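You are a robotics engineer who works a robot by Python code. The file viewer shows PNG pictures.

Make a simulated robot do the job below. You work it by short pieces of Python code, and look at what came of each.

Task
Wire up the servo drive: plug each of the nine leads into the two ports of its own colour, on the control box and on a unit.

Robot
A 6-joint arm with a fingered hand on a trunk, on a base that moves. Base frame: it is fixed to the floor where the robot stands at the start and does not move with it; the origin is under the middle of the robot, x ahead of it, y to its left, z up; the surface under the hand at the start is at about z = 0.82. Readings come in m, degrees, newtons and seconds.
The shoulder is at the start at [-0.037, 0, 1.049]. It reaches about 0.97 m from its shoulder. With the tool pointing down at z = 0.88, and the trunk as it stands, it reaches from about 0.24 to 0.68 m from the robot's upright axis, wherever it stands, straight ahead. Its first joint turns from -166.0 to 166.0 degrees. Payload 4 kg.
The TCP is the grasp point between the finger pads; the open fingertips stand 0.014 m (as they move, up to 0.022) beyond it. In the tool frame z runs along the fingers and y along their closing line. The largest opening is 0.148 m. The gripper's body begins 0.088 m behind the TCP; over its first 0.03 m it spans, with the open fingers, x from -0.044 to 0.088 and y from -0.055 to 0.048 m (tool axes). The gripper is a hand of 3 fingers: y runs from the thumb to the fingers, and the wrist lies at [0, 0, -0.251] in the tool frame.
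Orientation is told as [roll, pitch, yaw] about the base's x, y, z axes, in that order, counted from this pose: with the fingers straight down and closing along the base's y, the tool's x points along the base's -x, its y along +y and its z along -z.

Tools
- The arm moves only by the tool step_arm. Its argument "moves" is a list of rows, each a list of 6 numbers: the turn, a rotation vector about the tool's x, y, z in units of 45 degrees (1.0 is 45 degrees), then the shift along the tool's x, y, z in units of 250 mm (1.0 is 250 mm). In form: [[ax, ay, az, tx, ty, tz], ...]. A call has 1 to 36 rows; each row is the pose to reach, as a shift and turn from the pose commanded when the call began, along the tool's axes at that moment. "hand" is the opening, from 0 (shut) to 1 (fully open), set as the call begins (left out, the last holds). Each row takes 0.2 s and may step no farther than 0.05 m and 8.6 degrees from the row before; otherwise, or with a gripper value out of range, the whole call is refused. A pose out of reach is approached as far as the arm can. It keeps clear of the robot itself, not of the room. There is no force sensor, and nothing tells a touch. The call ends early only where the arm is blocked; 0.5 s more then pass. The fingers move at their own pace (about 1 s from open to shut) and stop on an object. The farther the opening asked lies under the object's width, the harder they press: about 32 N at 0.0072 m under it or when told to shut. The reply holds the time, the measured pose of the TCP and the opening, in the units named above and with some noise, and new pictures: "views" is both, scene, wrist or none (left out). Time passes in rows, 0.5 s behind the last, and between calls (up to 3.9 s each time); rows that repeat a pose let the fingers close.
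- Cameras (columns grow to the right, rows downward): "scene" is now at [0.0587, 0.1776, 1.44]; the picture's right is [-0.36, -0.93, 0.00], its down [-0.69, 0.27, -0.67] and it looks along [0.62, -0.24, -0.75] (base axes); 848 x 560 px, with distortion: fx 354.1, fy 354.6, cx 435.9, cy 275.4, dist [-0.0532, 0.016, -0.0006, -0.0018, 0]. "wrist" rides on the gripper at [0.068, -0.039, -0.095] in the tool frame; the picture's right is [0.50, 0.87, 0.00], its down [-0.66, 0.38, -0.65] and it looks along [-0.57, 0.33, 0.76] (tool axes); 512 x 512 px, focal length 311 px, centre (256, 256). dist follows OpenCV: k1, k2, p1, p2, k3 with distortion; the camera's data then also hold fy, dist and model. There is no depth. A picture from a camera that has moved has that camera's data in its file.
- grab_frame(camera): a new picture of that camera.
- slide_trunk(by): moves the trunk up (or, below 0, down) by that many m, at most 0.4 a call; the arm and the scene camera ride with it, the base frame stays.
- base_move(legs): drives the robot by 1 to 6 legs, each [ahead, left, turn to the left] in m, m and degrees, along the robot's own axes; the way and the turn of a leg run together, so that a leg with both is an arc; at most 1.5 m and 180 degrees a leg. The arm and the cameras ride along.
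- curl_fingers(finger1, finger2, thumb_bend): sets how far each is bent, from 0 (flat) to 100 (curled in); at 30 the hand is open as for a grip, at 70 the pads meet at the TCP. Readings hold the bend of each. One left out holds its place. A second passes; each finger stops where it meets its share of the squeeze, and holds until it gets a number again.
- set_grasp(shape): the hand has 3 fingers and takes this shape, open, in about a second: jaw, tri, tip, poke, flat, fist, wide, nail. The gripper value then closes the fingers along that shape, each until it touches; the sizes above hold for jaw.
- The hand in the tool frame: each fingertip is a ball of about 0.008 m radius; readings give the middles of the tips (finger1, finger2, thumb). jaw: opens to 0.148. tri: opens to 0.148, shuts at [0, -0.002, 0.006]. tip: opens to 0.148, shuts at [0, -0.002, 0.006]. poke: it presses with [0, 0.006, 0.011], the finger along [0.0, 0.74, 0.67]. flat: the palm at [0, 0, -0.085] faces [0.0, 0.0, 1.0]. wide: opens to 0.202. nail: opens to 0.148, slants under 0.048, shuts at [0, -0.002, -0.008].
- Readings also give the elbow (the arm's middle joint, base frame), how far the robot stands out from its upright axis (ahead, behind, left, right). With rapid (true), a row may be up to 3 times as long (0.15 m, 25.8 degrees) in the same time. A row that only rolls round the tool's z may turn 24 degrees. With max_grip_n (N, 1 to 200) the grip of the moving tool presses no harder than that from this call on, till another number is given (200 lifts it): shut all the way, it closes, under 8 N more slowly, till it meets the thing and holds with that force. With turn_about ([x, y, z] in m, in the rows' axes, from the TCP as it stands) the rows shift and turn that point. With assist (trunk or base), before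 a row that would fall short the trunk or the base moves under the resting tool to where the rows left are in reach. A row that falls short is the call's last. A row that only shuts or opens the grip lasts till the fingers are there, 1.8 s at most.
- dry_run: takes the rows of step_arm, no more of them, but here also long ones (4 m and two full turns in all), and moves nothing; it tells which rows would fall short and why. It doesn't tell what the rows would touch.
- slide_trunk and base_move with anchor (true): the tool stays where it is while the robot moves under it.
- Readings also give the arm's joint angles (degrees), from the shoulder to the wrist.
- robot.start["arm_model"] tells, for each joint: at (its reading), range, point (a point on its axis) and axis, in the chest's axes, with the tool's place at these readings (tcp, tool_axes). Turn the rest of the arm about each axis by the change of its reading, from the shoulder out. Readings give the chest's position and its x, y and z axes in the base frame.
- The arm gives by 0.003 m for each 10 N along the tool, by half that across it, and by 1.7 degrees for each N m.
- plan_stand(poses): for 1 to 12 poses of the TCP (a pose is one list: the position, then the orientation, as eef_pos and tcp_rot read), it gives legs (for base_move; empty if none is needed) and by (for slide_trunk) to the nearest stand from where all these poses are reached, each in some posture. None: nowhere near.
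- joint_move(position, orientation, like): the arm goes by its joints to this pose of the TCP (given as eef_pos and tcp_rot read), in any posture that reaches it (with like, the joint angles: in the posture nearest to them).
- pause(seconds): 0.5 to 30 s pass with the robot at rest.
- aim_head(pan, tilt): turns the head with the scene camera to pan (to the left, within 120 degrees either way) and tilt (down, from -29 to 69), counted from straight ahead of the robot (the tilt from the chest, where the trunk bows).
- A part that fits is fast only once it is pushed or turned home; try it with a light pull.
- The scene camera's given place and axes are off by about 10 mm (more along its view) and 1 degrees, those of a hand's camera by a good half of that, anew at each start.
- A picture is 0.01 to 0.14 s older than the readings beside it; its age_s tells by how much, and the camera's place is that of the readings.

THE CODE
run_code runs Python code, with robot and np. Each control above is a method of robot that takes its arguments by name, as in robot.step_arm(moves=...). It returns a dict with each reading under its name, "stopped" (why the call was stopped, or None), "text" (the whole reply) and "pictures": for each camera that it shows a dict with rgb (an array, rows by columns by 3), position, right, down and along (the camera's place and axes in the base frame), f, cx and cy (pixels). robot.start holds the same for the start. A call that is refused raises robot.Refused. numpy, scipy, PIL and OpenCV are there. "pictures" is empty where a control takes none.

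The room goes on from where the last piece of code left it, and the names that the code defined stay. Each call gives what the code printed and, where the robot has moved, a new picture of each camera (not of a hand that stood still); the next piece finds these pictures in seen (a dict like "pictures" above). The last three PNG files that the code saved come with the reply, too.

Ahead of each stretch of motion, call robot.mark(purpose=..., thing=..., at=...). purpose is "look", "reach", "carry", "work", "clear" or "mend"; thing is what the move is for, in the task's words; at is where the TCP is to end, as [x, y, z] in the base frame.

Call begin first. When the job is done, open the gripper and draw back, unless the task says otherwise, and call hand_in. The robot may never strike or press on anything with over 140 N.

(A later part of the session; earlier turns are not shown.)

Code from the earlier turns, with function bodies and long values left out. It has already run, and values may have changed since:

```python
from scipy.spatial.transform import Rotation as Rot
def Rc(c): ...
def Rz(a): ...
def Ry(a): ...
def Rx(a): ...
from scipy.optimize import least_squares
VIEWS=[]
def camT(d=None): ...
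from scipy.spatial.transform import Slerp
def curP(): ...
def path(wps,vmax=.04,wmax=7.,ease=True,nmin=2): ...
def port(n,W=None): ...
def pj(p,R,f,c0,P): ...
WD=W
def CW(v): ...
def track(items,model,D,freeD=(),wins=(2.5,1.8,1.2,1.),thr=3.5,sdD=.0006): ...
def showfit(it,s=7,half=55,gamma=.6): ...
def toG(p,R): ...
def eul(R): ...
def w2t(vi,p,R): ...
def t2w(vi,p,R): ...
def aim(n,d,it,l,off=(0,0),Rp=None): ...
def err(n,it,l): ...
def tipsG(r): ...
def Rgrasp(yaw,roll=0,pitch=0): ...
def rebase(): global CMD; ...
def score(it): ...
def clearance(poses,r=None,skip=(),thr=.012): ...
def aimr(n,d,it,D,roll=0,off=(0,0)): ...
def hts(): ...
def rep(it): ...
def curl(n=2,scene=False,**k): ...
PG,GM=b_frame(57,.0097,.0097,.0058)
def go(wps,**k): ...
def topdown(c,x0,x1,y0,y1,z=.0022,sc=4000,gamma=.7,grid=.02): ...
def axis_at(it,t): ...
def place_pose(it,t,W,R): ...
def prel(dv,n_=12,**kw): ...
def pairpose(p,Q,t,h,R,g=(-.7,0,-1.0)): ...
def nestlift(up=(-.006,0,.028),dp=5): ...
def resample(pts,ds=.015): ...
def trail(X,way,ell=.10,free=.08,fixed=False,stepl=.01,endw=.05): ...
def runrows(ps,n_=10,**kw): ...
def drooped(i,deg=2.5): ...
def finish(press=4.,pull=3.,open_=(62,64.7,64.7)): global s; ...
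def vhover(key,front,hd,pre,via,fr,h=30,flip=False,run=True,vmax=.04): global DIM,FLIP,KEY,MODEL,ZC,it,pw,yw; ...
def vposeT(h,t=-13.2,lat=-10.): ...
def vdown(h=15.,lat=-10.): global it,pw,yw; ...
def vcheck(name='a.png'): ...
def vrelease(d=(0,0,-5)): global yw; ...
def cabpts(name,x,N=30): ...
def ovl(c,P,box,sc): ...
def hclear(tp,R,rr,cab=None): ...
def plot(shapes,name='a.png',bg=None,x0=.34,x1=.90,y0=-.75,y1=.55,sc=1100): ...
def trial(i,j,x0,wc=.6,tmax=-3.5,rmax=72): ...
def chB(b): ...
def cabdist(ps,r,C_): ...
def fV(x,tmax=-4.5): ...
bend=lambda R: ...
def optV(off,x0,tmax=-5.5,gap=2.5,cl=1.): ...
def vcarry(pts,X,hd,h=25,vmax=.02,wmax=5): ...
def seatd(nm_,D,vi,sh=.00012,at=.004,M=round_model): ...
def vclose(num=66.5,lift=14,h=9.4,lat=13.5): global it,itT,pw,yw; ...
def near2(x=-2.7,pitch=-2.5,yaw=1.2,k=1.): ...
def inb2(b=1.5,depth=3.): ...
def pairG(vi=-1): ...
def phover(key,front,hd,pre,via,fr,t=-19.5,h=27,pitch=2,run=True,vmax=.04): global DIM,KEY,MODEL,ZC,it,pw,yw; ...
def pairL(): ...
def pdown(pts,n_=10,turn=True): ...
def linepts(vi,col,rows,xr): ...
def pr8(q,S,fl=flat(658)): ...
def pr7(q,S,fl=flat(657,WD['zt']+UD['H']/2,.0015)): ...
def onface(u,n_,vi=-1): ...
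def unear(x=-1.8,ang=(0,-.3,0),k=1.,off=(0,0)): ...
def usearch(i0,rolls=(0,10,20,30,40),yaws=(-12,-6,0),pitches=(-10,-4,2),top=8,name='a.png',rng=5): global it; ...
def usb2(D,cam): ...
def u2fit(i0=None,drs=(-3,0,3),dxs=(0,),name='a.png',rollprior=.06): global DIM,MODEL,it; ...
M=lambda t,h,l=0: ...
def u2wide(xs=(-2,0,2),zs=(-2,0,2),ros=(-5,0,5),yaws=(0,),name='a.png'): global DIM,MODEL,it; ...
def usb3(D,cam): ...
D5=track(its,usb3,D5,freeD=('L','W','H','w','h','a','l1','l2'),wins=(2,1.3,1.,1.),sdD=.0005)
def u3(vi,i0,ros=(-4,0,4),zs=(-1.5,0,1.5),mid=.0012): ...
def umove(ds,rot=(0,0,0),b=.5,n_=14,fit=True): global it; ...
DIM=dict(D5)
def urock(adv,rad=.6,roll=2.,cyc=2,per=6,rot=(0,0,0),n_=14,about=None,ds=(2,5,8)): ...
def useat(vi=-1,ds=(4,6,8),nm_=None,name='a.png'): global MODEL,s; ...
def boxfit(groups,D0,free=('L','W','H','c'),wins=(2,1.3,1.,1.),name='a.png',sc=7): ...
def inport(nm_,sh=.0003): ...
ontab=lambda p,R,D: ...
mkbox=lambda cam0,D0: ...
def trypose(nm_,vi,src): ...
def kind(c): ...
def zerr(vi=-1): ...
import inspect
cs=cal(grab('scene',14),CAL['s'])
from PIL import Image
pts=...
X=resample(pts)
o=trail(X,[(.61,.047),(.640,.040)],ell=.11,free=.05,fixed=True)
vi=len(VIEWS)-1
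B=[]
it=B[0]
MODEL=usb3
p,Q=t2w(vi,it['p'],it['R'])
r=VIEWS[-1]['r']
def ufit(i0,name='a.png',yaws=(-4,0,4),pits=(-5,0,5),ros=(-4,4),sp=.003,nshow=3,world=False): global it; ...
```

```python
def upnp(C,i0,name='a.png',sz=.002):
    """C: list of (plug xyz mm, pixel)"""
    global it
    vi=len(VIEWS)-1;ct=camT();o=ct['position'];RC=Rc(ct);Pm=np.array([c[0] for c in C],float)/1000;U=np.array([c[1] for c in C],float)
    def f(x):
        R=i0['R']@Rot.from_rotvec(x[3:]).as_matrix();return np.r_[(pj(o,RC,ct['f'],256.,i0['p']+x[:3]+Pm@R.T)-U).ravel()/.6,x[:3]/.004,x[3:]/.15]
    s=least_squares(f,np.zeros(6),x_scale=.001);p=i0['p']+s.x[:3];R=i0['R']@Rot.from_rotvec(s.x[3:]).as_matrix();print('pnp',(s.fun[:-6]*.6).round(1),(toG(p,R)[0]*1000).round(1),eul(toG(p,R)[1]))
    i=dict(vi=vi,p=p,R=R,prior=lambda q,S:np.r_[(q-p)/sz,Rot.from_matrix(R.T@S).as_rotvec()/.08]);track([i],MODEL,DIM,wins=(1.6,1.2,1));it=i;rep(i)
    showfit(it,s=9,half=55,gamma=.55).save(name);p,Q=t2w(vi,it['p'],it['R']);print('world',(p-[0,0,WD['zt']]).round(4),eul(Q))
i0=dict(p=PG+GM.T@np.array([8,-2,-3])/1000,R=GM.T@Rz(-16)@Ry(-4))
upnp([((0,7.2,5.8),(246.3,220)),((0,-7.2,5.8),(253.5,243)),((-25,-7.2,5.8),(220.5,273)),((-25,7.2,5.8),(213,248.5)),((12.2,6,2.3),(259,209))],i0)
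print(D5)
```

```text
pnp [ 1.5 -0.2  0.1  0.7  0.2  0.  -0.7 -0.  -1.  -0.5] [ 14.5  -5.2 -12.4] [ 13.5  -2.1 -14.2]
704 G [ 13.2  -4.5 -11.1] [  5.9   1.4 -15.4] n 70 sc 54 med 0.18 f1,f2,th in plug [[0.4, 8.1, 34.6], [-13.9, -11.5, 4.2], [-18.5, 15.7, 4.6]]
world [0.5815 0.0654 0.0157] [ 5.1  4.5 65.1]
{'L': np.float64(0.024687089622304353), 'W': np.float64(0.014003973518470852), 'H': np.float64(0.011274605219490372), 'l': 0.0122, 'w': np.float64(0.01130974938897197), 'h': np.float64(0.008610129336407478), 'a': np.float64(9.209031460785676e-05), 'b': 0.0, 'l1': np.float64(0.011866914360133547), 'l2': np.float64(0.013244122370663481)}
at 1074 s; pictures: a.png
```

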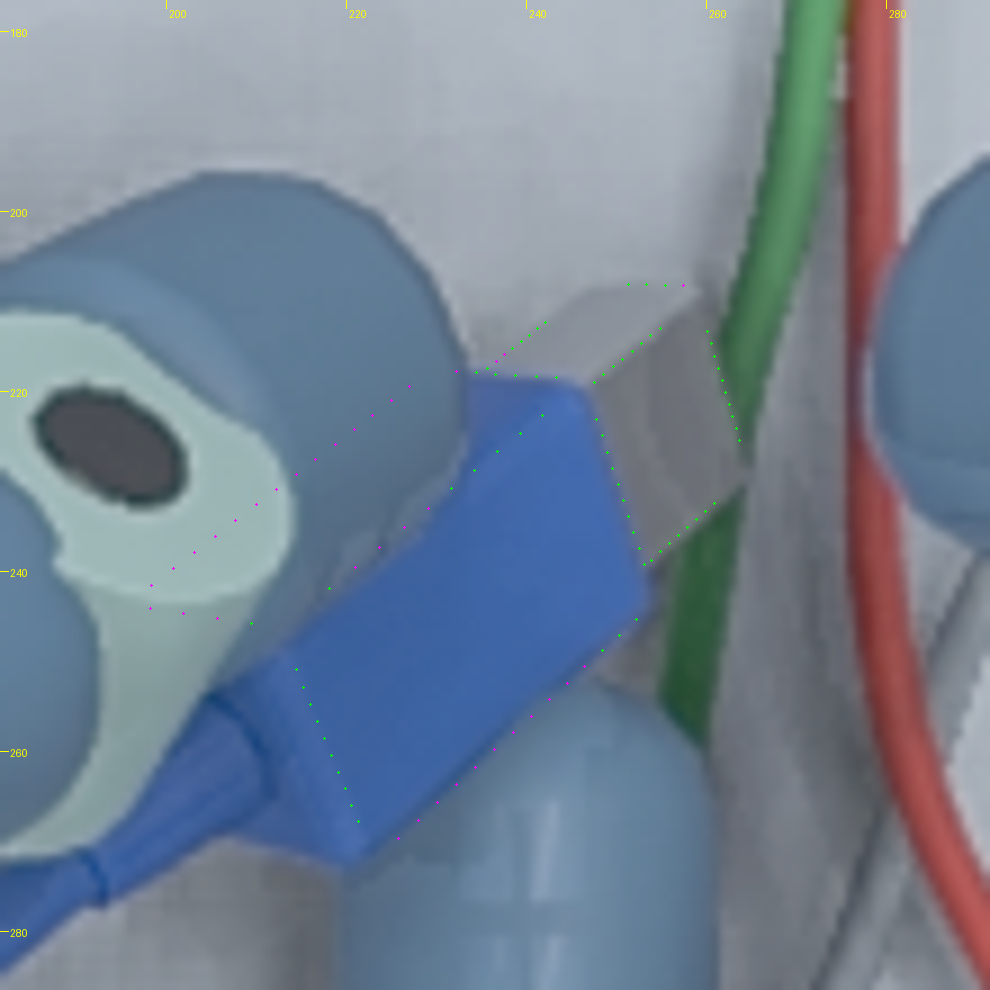

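```python
def raymid(i,y0=0.):
    m=np.array(VIEWS[i['vi']]['r']['fingertips'])[1:].mean(0);u=i['p']-i['R'][:,0]*.012-camT()['position'];u/=np.linalg.norm(u);k=((m-i['p'])@i['R'][:,1]-y0)/(u@i['R'][:,1])
    return dict(i,p=i['p']+u*k*.8)
it=raymid(it);rep(it);itT=it
P,R=curP();p,Q=t2w(it['vi'],it['p'],it['R']);print(p,eul(Q))
R1=Rz(47-eul(Q)[2]+1)@R;Rm=Rz((47-eul(Q)[2])/2)@R
W=[place_pose(it,-20,np.r_[.602,.043,WD['zt']+.024],Rm),place_pose(it,-20,np.r_[.634,.035,WD['zt']+.021],R1)]
rebase();go(W,vmax=.014,wmax=4,n=12,scene=False,usecmd=False)
r=VIEWS[-1]['r'];print(r['bend'],r['fingertips'],hts());ufit(it,yaws=(-3,0,3),pits=(-3,0,3),ros=(0,));topdown(CW(VIEWS[-1]),.58,.72,-.03,.12,z=.006,sc=6000,grid=.01).save('b.png')
```

```text
704 G [11.5 -2.5 -8.1] [  5.9   1.4 -15.4] n 70 sc 54 med 0.18 f1,f2,th in plug [[2.6, 6.3, 31.8], [-11.7, -13.2, 1.5], [-16.3, 14.0, 1.9]]
[0.5793 0.0642 0.8397] [ 5.1  4.5 65.1]
clearance mm: {}
8 rows; q min [ -6.  46.  93. -99. -51.  99.] max [ -5.  47.  95. -85. -42. 100.] err 0.0
locate 705 {} [0. 0. 0.] [0. 0. 0.] None
miss mm [ 0.1 -2.1 -0.6] deg [-0.   0.1  0.3] lag [ 0.1 -2.1 -0.6] bend [62.0, 65.0, 67.0] tips [[15.6, -0.5, 24.1], [-3.3, -12.2, -7.7], [-0.5, 15.0, -4.4]]
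[62.0, 65.0, 67.0] [[0.0204, 0.0124, 0.0057], [-0.0174, 0.004, 0.0072], [-0.0001, -0.0174, 0.0078]] [50.8 20.1 23.2]
705 G [ 9.8 -1.3 -7. ] [  7.4   1.  -15.9] n 75 sc 62 med 0.13 f1,f2,th in plug [[4.8, 6.3, 30.7], [-9.6, -14.1, 1.0], [-14.4, 13.0, 0.7]]
705 G [ 9.9 -1.3 -7. ] [  7.4   1.  -15.9] n 75 sc 62 med 0.13 f1,f2,th in plug [[4.8, 6.3, 30.7], [-9.7, -14.1, 1.0], [-14.5, 13.0, 0.7]]
705 G [11.3 -2.4 -8.6] [  7.4   3.  -16.2] n 74 sc 59 med 0.19 f1,f2,th in plug [[1.9, 7.3, 32.2], [-11.3, -13.3, 2.1], [-16.3, 13.8, 1.6]]
world [0.6457 0.047  0.02  ] [ 6.6  4.1 47.8]
at 1076 s; pictures: scene, wrist, a.png, b.png
```

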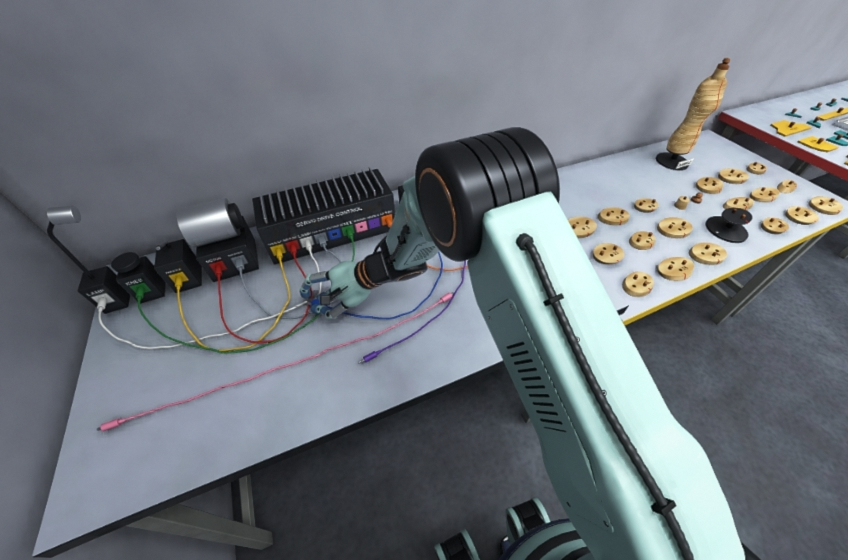

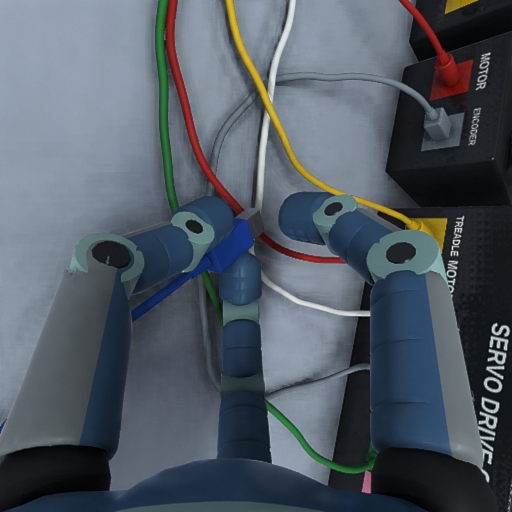

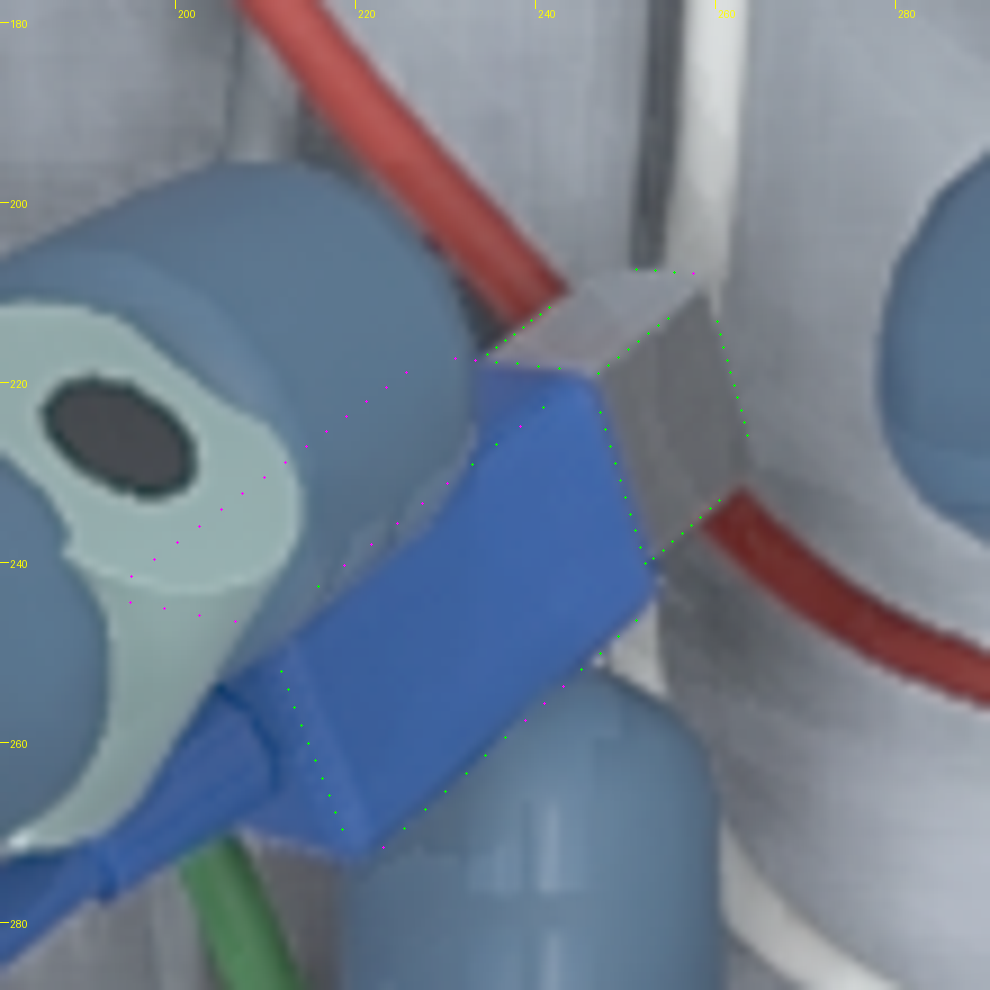

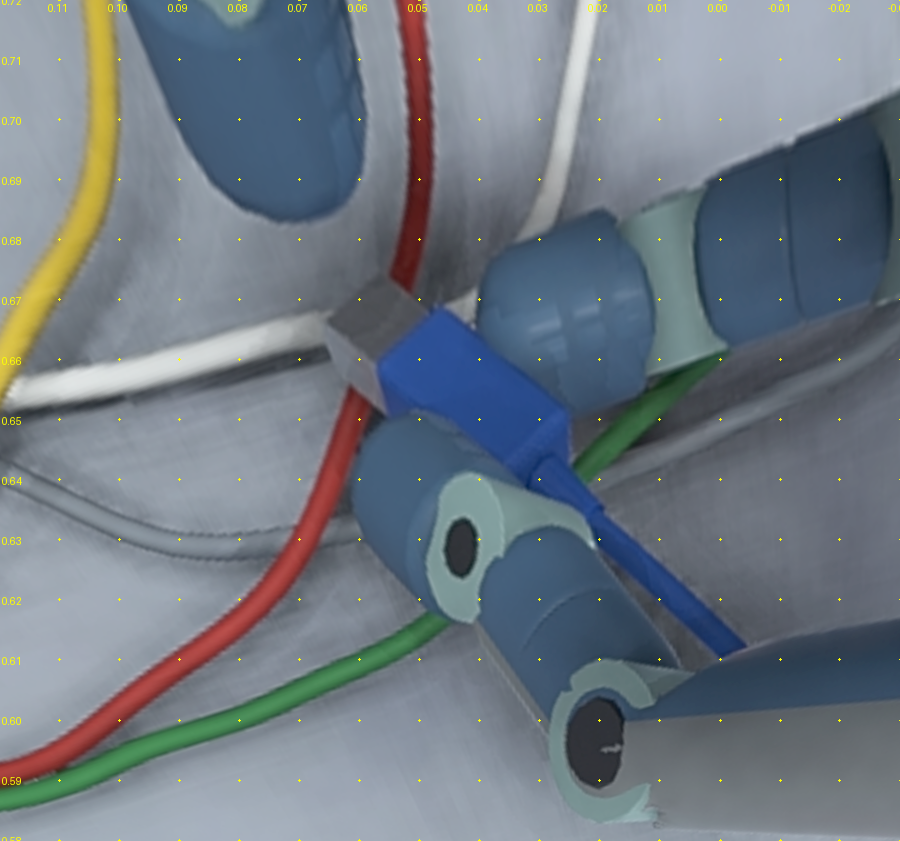

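```python
yw=47.8;rebase();prel([(0,-2.2,-2.5),(0,-2.8,-5),(0,-2.8,-6)],n_=1,max_grip_n=40)
robot.mark(purpose='clear',thing='blue lead plug',at=[float(x) for x in curP()[0]])
curl(finger1=62,finger2=62.5,thumb_bend=62.5,n=12)
i0=dict(it,vi=len(VIEWS)-1);ufit(i0,yaws=(-4,0,4),pits=(0,6,12),ros=(-7,0));topdown(CW(VIEWS[-1]),.58,.72,-.03,.12,z=.006,sc=6000,grid=.01).save('b.png')
```

```text
moved [ 1.3 -2.7 -5.3] asked [ 0.  -2.8 -6. ] h [45.6 14.8 18. ]
(still moving for 1 frames)
locate 707 {} [0. 0. 0.] [0. 0. 0.] None
bend [62.0, 62.0, 61.0] tips [[15.6, -0.5, 24.1], [-4.1, -21.0, -6.4], [-4.3, 20.4, -6.5]] lag [0.6 1.1 0.6]
707 G [ 9.9 -1.5 -8.7] [ -3.8  -2.4 -16.4] n 90 sc 76 med 0.2 f1,f2,th in plug [[6.5, 0.4, 32.6], [-7.8, -22.8, 1.1], [-19.7, 16.7, 4.1]]
707 G [10.  -1.5 -8.7] [ -3.8  -2.4 -16.4] n 90 sc 76 med 0.2 f1,f2,th in plug [[6.5, 0.4, 32.7], [-7.9, -22.8, 1.1], [-19.8, 16.7, 4.2]]
707 G [10.  -1.5 -8.7] [ -3.9  -2.4 -16.4] n 90 sc 76 med 0.2 f1,f2,th in plug [[6.5, 0.3, 32.7], [-7.9, -22.8, 1.1], [-19.8, 16.7, 4.2]]
world [0.6486 0.0461 0.013 ] [-4.5  0.6 47.3]
at 1078 s; pictures: scene, wrist, a.png, b.png
```

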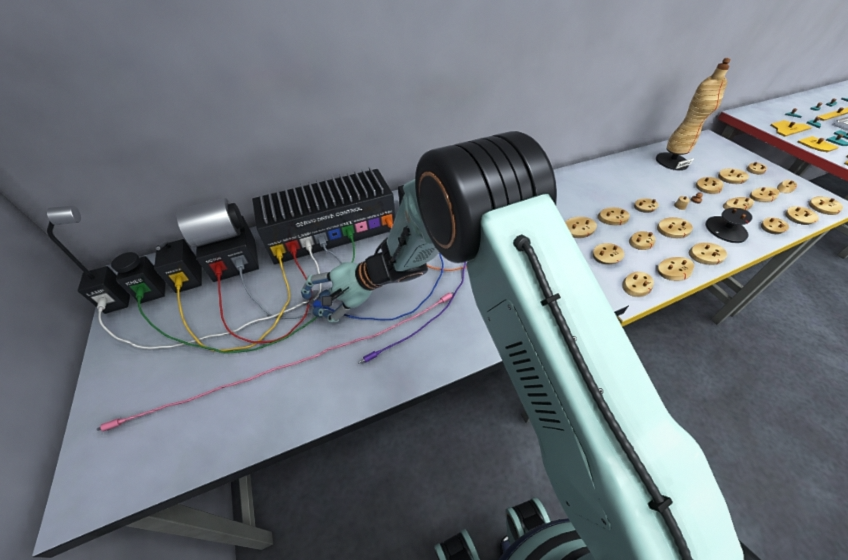

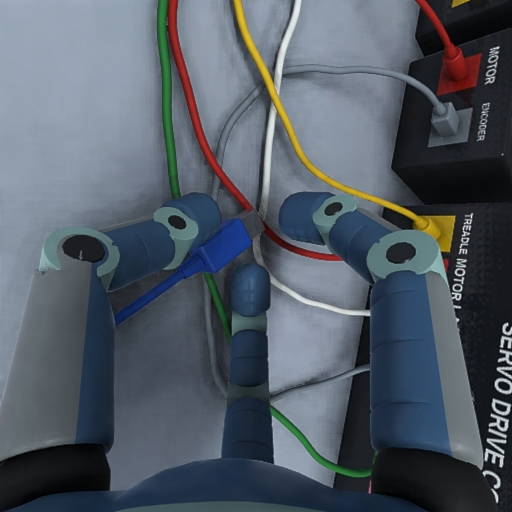

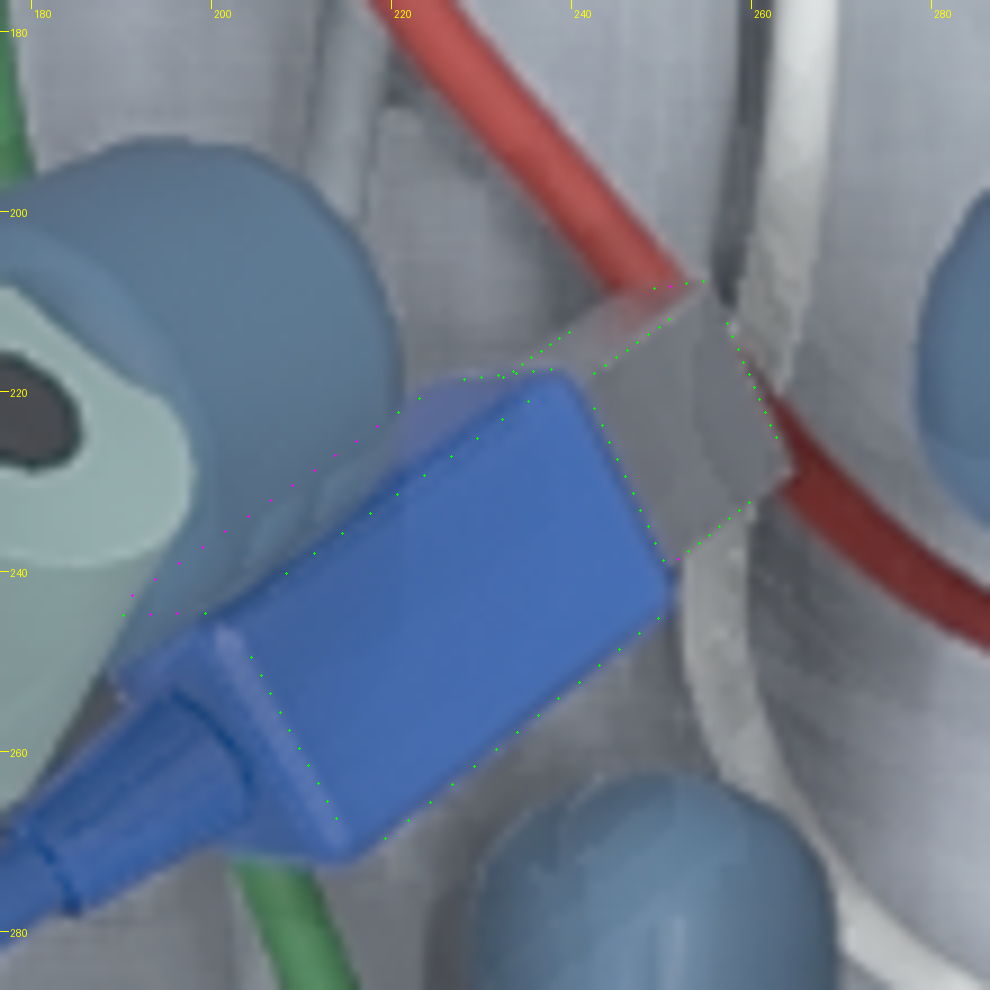

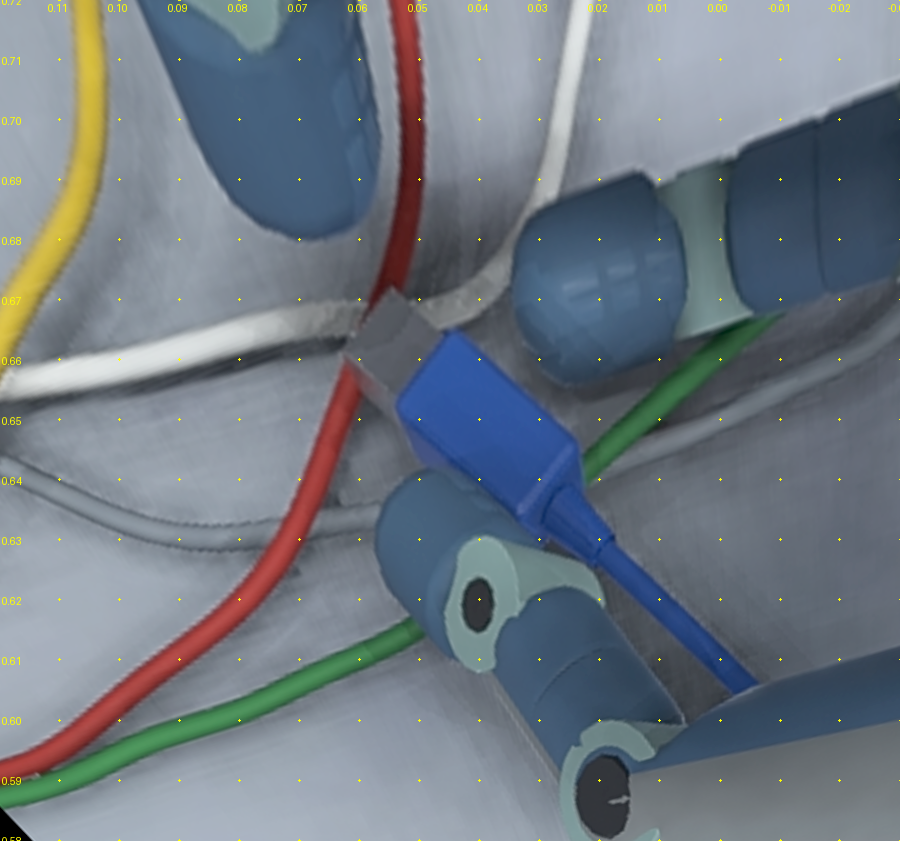

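```python
p,Q=t2w(it['vi'],it['p'],it['R']);y=eul(Q)[2];R1=Rgrasp(y,0,8);hb=((p+Q[:,0]*-.042)[2]-WD['zt'])*1000
P1=pairpose(p,Q,-42.5,hb+7,R1,g=(-.8,0,-1.5))[0];P0,R0=curP();Rm=lambda f:Slerp([0,1],Rot.from_matrix([R0,R1]))(f).as_matrix()
W=[(P0+Rz(y)@[-.002,.0028,.004],Rm(.08)),((P0+P1)/2+[0,0,.004],Rm(.6)),(P1,R1)]
ps=path(W,vmax=.008,wmax=4);print(len(ps));o=clearance(ps)
for P,R in ps:
    T=P+(np.array(VIEWS[-1]['r']['fingertips'])-PG)@R.T;print((((T-p)@Q)*1000).round(1).tolist(),((T[:,2]-WD['zt'])*1000).round(1))
```

```text
8
clearance mm: {'table': (4.6, 'thdip', 7)}
[[5.9, 1.0, 34.2], [-8.5, -22.1, 2.6], [-20.1, 17.6, 5.6]] [46.9 17.4 17.4]
[[3.5, 2.6, 37.2], [-11.1, -20.0, 5.3], [-21.6, 20.1, 8.2]] [49.8 19.9 19.8]
[[-1.8, 1.4, 37.6], [-16.6, -20.1, 5.1], [-24.8, 20.4, 8.0]] [50.4 19.8 19.6]
[[-8.6, -1.5, 37.8], [-23.6, -22.0, 4.7], [-29.6, 19.0, 7.6]] [50.9 19.7 19.4]
[[-16.1, -3.0, 37.8], [-31.1, -22.5, 4.1], [-34.8, 18.8, 7.0]] [51.  19.1 18.8]
[[-24.0, -3.4, 36.2], [-39.0, -21.9, 2.0], [-40.6, 19.5, 5.0]] [49.6 17.1 16.9]
[[-28.7, -3.3, 35.0], [-43.6, -21.3, 0.5], [-44.1, 20.0, 3.6]] [48.5 15.6 15.5]
[[-30.2, -3.3, 34.6], [-45.2, -21.1, 0.0], [-45.3, 20.2, 3.2]] [48.1 15.1 15. ]
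at 1078 s; pictures: none, as the robot has not moved
```

```python
idx=[i for i,v in enumerate(VIEWS) if v['r'].get('bend') is not None and abs(np.array(v['r']['bend'])-[64.5,67,67]).max()<.6];print(idx[-8:]);rH=VIEWS[idx[-1]]['r'];print(tipsG(rH))
idx2=[i for i,v in enumerate(VIEWS) if v['r'].get('bend') is not None and abs(np.array(v['r']['bend'])-[69,69,69]).max()<1.1];print(idx2[-8:]);rC=VIEWS[idx2[-1]]['r'];print(tipsG(rC))
for pt in (0,4,8):
    R=Rgrasp(y,0,pt);P=pairpose(p,Q,-40,9.8,R,g=tipsG(rH)[1:].mean(0)*[1,0,1])[0];print(pt);clearance([(P,R)],r=rH);clearance([(P,R)],r=rC)
    for r_ in (rH,rC):
        T=P+(np.array(r_['fingertips'])-PG)@R.T;print((((T-p)@Q)*1000).round(1).tolist(),((T[:,2]-WD['zt'])*1000).round(1))
```

```text
[539, 540, 595, 596, 621, 622, 644, 645]
[[ 13.3  -0.2  20.1]
 [ -1.4 -12.3  -0.7]
 [ -0.7  11.2  -1.3]]
[648, 649, 650, 652, 653, 654, 655, 695]
[[ 6.6  0.  10.6]
 [ 0.6 -9.4  0.4]
 [ 0.2  8.5  1. ]]
0
clearance mm: {'table': (1.5, 'thtip', 0)}
clearance mm: {'table': (3.2, 'f2tip', 0)}
[[-25.8, -1.6, 17.6], [-40.3, -12.0, -4.2], [-39.6, 11.5, -3.0]] [30.9 10.1  9.5]
[[-32.4, -0.6, 8.0], [-38.3, -9.2, -2.9], [-38.8, 8.6, -0.9]] [21.4 11.2 11.8]
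4
clearance mm: {'table': (0.4, 'thdip', 0)}
clearance mm: {'table': (2.2, 'f2dip', 0)}
[[-27.3, -1.7, 18.5], [-40.3, -12.0, -4.2], [-39.6, 11.5, -3.0]] [31.9 10.1  9.5]
[[-33.2, -0.7, 8.5], [-38.4, -9.2, -2.8], [-38.9, 8.5, -0.9]] [21.9 11.3 11.8]
8
clearance mm: {'table': (-0.9, 'thdip', 0)}
clearance mm: {'table': (1.0, 'f2dip', 0)}
[[-28.9, -1.7, 19.4], [-40.4, -12.0, -4.3], [-39.6, 11.5, -3.0]] [32.7 10.1  9.5]
[[-34.1, -0.7, 9.0], [-38.5, -9.3, -2.7], [-39.1, 8.5, -0.8]] [22.3 11.5 11.9]
at 1078 s; pictures: none, as the robot has not moved
```

```python
R1=Rgrasp(y,0,5);P1=pairpose(p,Q,-42,hb+6,R1,g=(-.8,0,-1.5))[0];Rm=lambda f:Slerp([0,1],Rot.from_matrix([R0,R1]))(f).as_matrix()
W=[(P0+Rz(y)@[-.002,.0028,.004],Rm(.08)),((P0+P1)/2+Rz(y)@[0,.002,.004],Rm(.6)),(P1,R1)]
robot.mark(purpose='reach',thing='blue lead plug',at=[float(x) for x in P1-[0,0,.009]])
ps=path(W,vmax=.009,wmax=4.5);clearance(ps);runrows(ps,n_=1,max_grip_n=40)
curl(finger1=64.5,finger2=67,thumb_bend=67,n=12);ufit(it,world=True,yaws=(-3,0,3),pits=(-3,0,3),ros=(0,))
```

```text
clearance mm: {'table': (4.7, 'thdip', 6)}
miss [-1.1  0.9 -0.9] [ 0.   0.1 -0. ] [-6.2, 45.3, 0.0, 109.2, -49.2, -49.5, 73.5] fingers [62.0, 62.0, 62.0] 0.0244 [[20.400000000000002, 12.4, 5.7], [-20.299999999999997, 11.1, 6.3], [-0.2, -23.2, 5.6]]
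locate 709 {} [0. 0. 0.] [0. 0. 0.] None
bend [64.0, 67.0, 67.0] tips [[13.6, 0.8, 20.0], [-1.9, -12.5, -2.1], [-0.8, 12.6, -2.3]] lag [-1.   1.1 -0.8]
709 G [ 39.6   0.  -11.4] [-4.1  4.1 -0.6] n 81 sc 67 med 0.19 f1,f2,th in plug [[-28.2, -1.6, 29.5], [-41.9, -13.4, 5.4], [-41.1, 11.7, 7.1]]
709 G [ 39.2   0.3 -11. ] [-4.1  4.4 -0.5] n 78 sc 66 med 0.18 f1,f2,th in plug [[-27.9, -1.7, 28.9], [-41.6, -13.5, 4.8], [-40.6, 11.6, 6.5]]
709 G [ 39.    0.4 -10.8] [-4.   4.5 -0.4] n 77 sc 65 med 0.17 f1,f2,th in plug [[-27.7, -1.8, 28.7], [-41.4, -13.5, 4.6], [-40.5, 11.5, 6.2]]
world [0.6469 0.0465 0.0122] [-3.9 -0.9 46.7]
at 1081 s; pictures: scene, wrist, a.png
```

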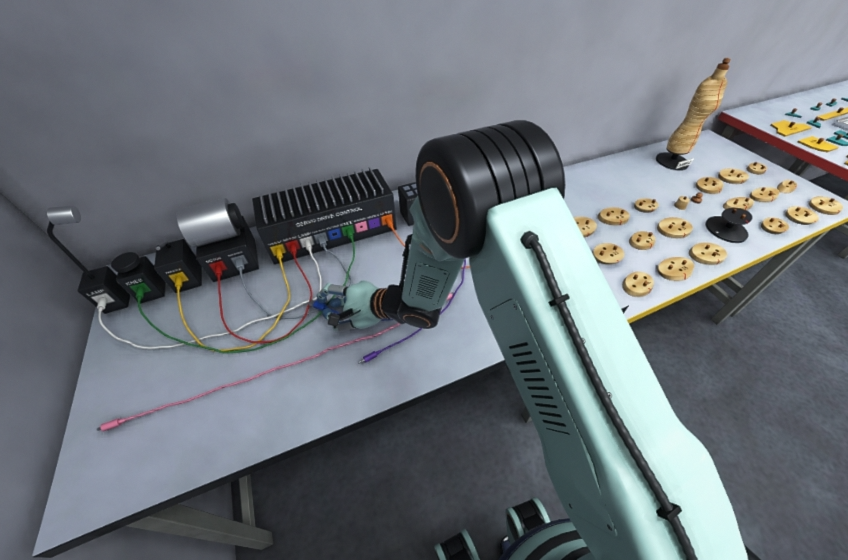

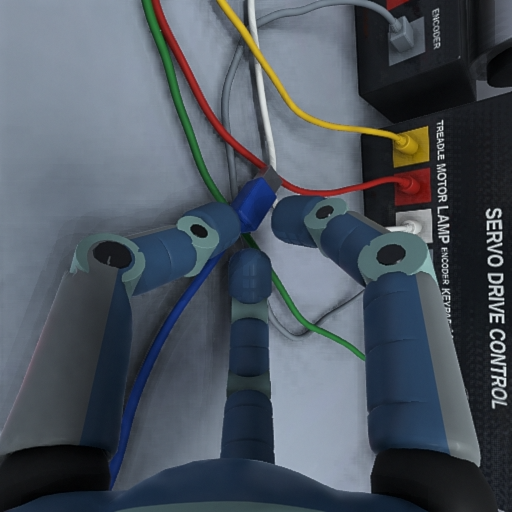

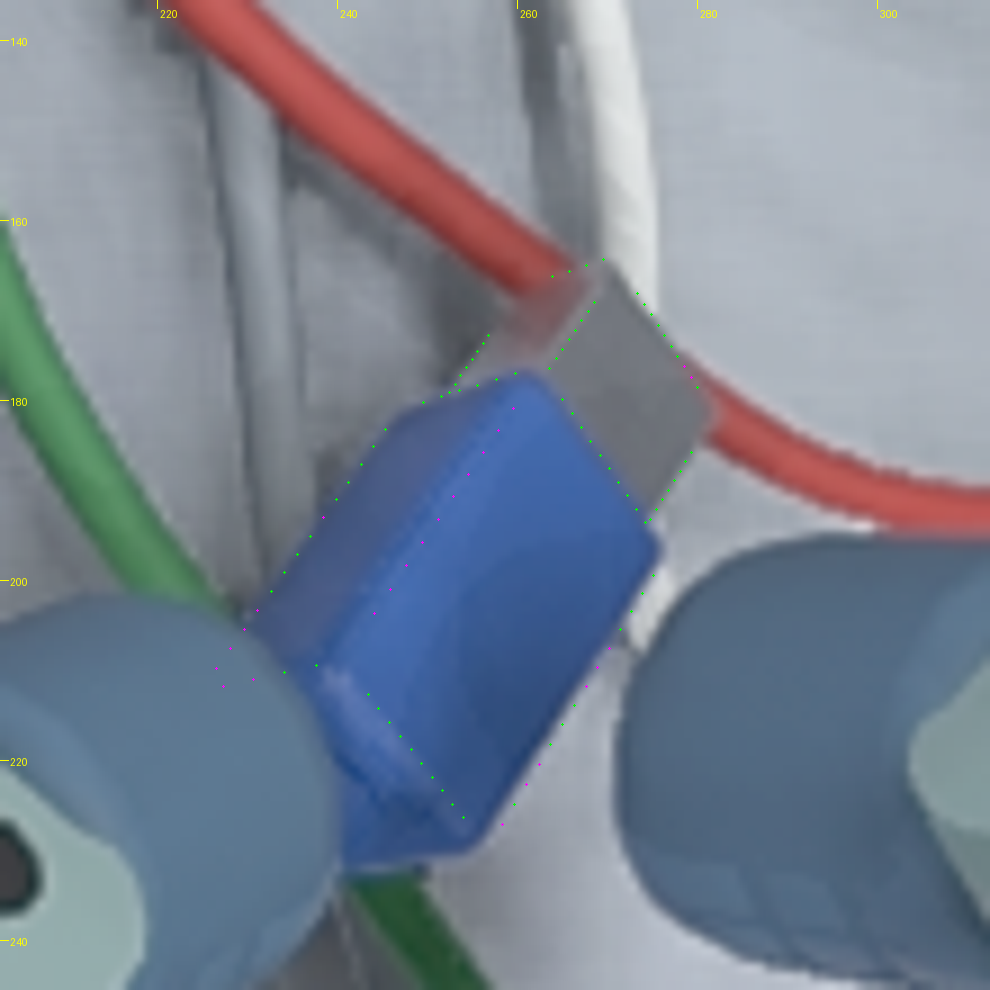

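```python
print(hts());yw=46.7;rebase();prel([(.8,.6,-4),(1.3,.9,-7.2),(1.3,.9,-8.5)],n_=12);ufit(it,world=True,yaws=(-3,0,3),pits=(-4,0,4),ros=(0,));print(VIEWS[-1]['r']['bend'],tipsG(VIEWS[-1]['r']))
```

```text
[41.3 17.9 17.9]
moved [ 0.6  0.2 -8.2] asked [ 1.3  0.9 -8.5] h [33.1  9.6  9.7]
710 G [37.   1.  -0.6] [-8.1  4.5 -0.9] n 86 sc 70 med 0.15 f1,f2,th in plug [[-24.9, -3.2, 18.4], [-38.4, -13.4, -6.5], [-37.7, 11.5, -3.1]]
710 G [37.   1.  -0.6] [-8.1  4.5 -0.9] n 86 sc 70 med 0.15 f1,f2,th in plug [[-25.0, -3.2, 18.5], [-38.5, -13.3, -6.5], [-37.8, 11.6, -3.0]]
710 G [37.1  1.  -0.7] [-8.1  4.5 -0.9] n 86 sc 70 med 0.15 f1,f2,th in plug [[-25.0, -3.2, 18.5], [-38.6, -13.3, -6.4], [-37.8, 11.6, -3.0]]
world [0.6441 0.0452 0.0146] [-8.  -0.4 46.5]
[64.0, 67.0, 67.0] [[ 13.6   0.8  20. ]
 [ -1.9 -12.5  -2.1]
 [ -0.8  12.6  -2.3]]
at 1082 s; pictures: scene, wrist, a.png
```

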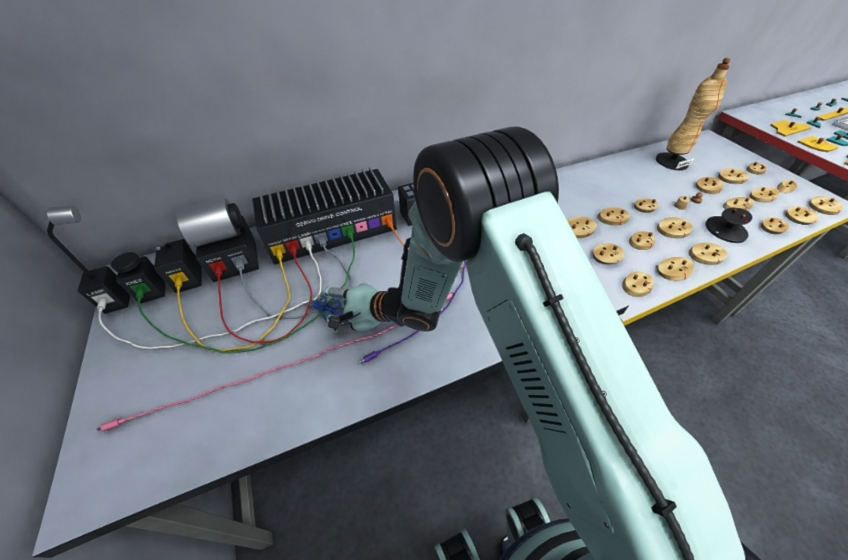

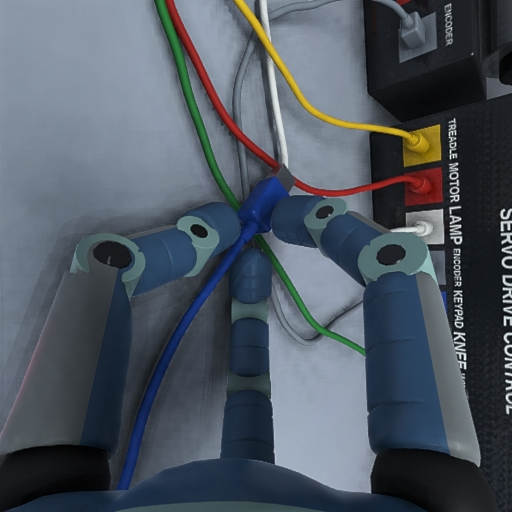

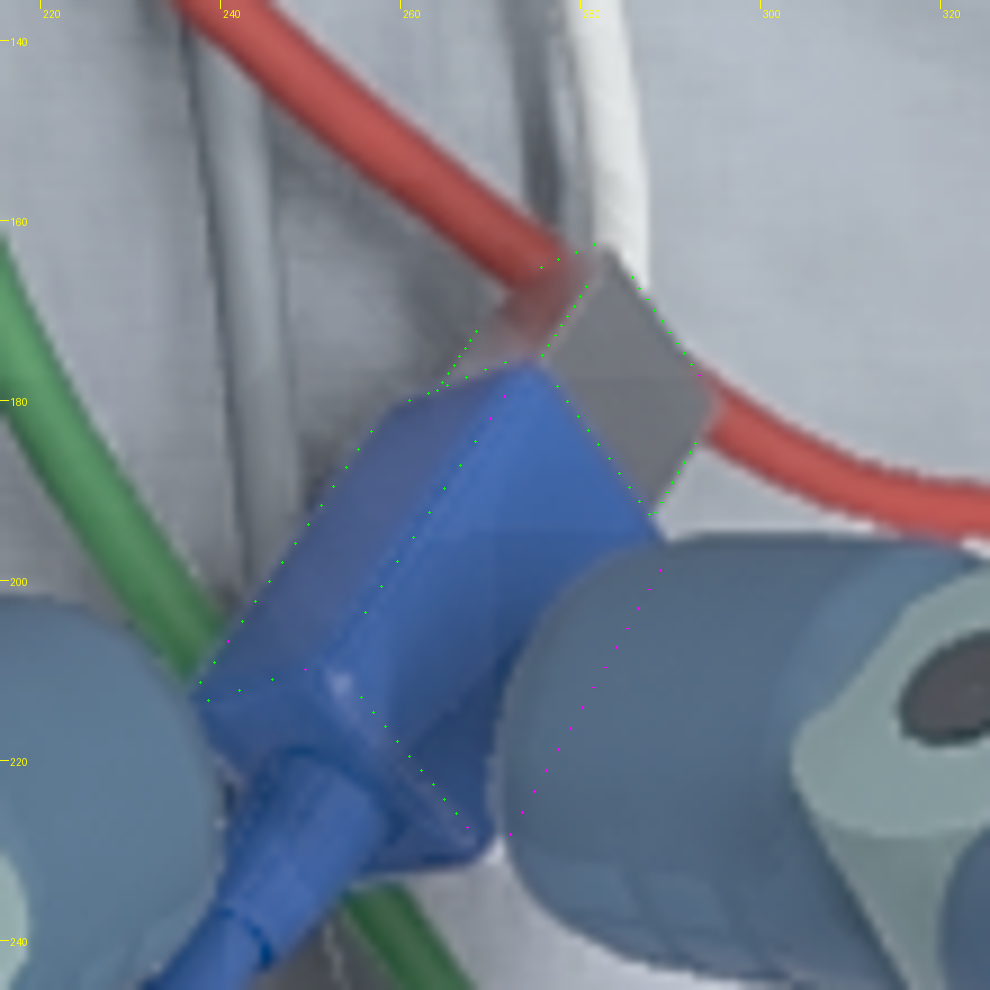

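```python
n='Cblue';ACTIVE=[n];nestlift(up=(-.002,0,.028),dp=4);r=VIEWS[-1]['r'];print(r['bend'],tipsG(r))
```

```text
locate 711 {} [0. 0. 0.] [0. 0. 0.] None
bend [70.0, 68.0, 70.0] tips [[7.3, 0.6, 11.1], [0.6, -8.9, -0.9], [1.2, 9.3, -0.7]] lag [ 0.  -0.9  0.5]
clearance mm: {'table': (4.3, 'f2dip', 0)}
5 rows; q min [ -6.  44. 109. -49. -54.  73.] max [ -5.  46. 111. -49. -50.  74.] err 0.0
locate 712 {} [0. 0. 0.] [0. 0. 0.] None
miss mm [ 0.5 -0.8 -1.2] deg [-0.3 -0.3 -0.1] lag [ 0.5 -0.8 -1.2] bend [70.0, 68.0, 70.0] tips [[7.3, 0.6, 11.1], [0.6, -8.9, -0.9], [1.2, 9.3, -0.7]]
[70.0, 68.0, 70.0] [[ 7.3  0.6 11.1]
 [ 0.6 -8.9 -0.9]
 [ 1.2  9.3 -0.7]]
at 1084 s; pictures: scene, wrist, b.png, a.png
```

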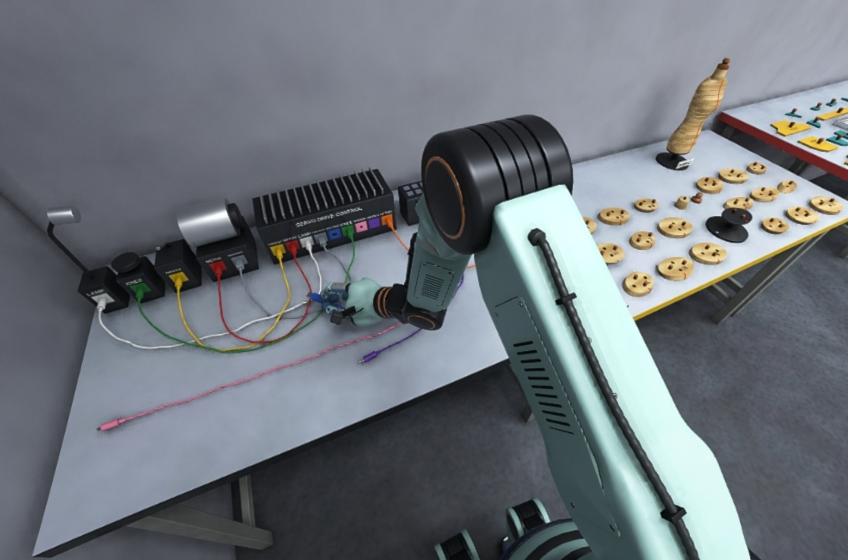

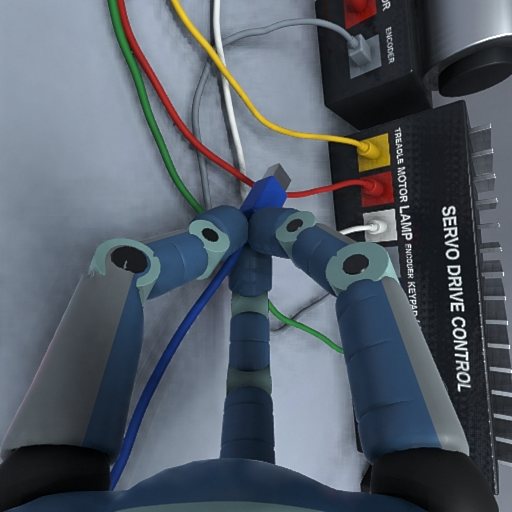

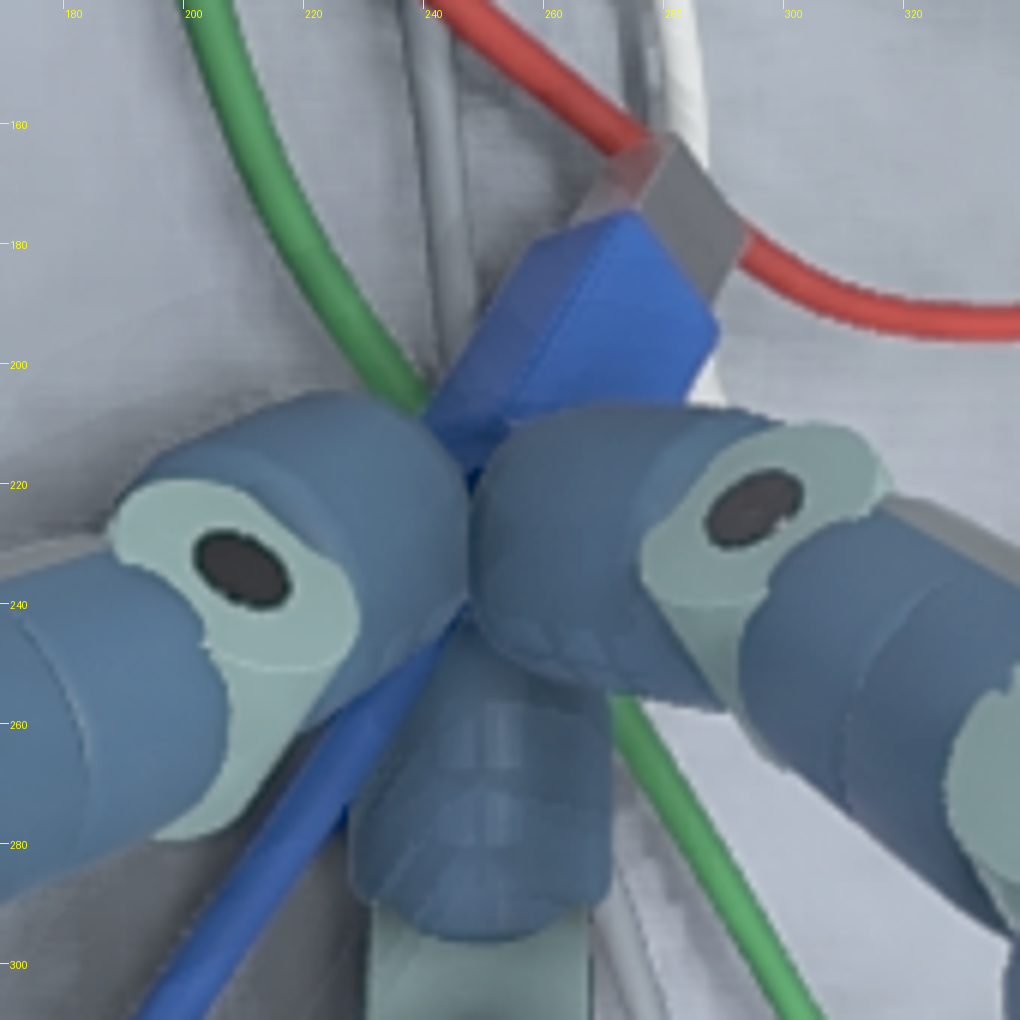

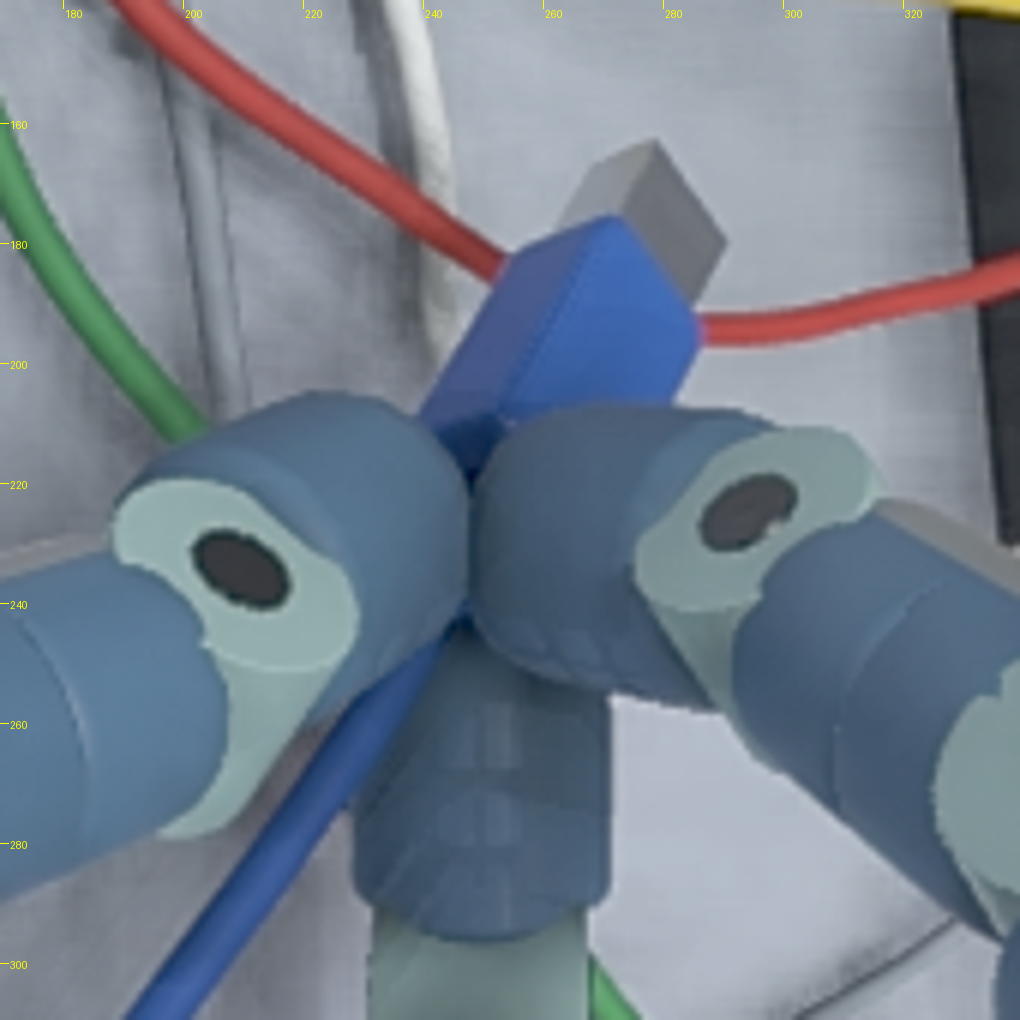

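```python
def unfit(i0,name='a.png',t=None,dd=((0,0),(3,0),(-3,0),(0,3),(0,-3)),ros=(-5,0,5),st=.002,sy=.001,nshow=3,model=None):
    global it
    vi=len(VIEWS)-1;m=np.array(VIEWS[vi]['r']['fingertips']).mean(0);B=[];m0=np.array(VIEWS[i0['vi']]['r']['fingertips']).mean(0)
    t=((m0-i0['p'])@i0['R'][:,0])*1000 if t is None else t
    for a,b in dd:
      for ro in ros:
        R=i0['R']@Rz(a)@Ry(b)@Rx(ro);F=axis_at(i0,t)+(m-m0)-R[:,0]*t/1000
        def pr(q,S,R=R):
            u=(m-q)@S;return np.r_[(u[0]-t/1000)/st,u[1:]/sy,Rot.from_matrix(R.T@S).as_rotvec()/[.15,.3,.3]]
        i=dict(vi=vi,p=F,R=R,prior=pr);track([i],model or MODEL,DIM,wins=(3,2,1.3,1));i['sc']=score(i)-.5*np.sum(pr(i['p'],i['R'])**2);B.append(i)
    B.sort(key=lambda b:-b['sc']);s_=[]
    for b in B:
        a=np.array(eul(GM@b['R']))
        if all(abs(a-s).max()>1. for s in s_) and len(s_)<nshow: s_.append(a);rep(b)
    it=B[0];e=err(n,it,.0122);showfit(it,s=9,half=50,gamma=.55).save(name);return e
i0=dict(p=PG+GM.T@np.array([38,1,-1.5])/1000,R=GM.T@Ry(6)@Rx(-8),vi=len(VIEWS)-1)
upnp([((0,7.2,5.8),(272,176)),((0,-7.2,5.8),(287.2,195)),((0,7.2,-5.8),(255.3,182.7)),((-25,7.2,5.8),(254.2,209.2)),((12.2,5.65,4.3),(279.2,163.3)),((12.2,-5.65,4.3),(291.3,180)),((12.2,5.65,-4.3),(269.5,167.5))],i0)
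e=unfit(it,t=-36);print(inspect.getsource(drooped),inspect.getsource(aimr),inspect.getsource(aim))
```

```text
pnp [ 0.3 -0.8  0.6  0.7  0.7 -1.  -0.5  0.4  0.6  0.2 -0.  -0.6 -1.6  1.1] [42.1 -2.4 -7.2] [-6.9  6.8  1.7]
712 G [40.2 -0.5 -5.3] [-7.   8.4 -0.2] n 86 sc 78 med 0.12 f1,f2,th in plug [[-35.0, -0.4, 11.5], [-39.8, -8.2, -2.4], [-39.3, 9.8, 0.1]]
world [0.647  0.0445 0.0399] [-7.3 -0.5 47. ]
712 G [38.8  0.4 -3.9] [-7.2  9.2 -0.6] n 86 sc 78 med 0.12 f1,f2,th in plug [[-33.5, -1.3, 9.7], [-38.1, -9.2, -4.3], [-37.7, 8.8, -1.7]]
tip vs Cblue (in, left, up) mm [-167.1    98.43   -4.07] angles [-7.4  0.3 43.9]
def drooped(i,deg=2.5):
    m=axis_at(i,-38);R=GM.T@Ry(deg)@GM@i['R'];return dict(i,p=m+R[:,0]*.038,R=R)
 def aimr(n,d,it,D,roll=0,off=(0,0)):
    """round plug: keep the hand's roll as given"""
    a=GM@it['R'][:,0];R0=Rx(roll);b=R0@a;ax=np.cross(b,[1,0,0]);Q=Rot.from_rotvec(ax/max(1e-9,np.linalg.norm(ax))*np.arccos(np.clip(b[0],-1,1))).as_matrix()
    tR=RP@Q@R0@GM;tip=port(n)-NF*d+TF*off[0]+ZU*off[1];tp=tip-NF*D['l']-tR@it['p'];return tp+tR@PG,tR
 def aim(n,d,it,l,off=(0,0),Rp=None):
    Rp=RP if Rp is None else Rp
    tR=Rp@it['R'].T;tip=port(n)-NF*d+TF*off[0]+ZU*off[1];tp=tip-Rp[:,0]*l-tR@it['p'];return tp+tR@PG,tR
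at 1084 s; pictures: a.png
```

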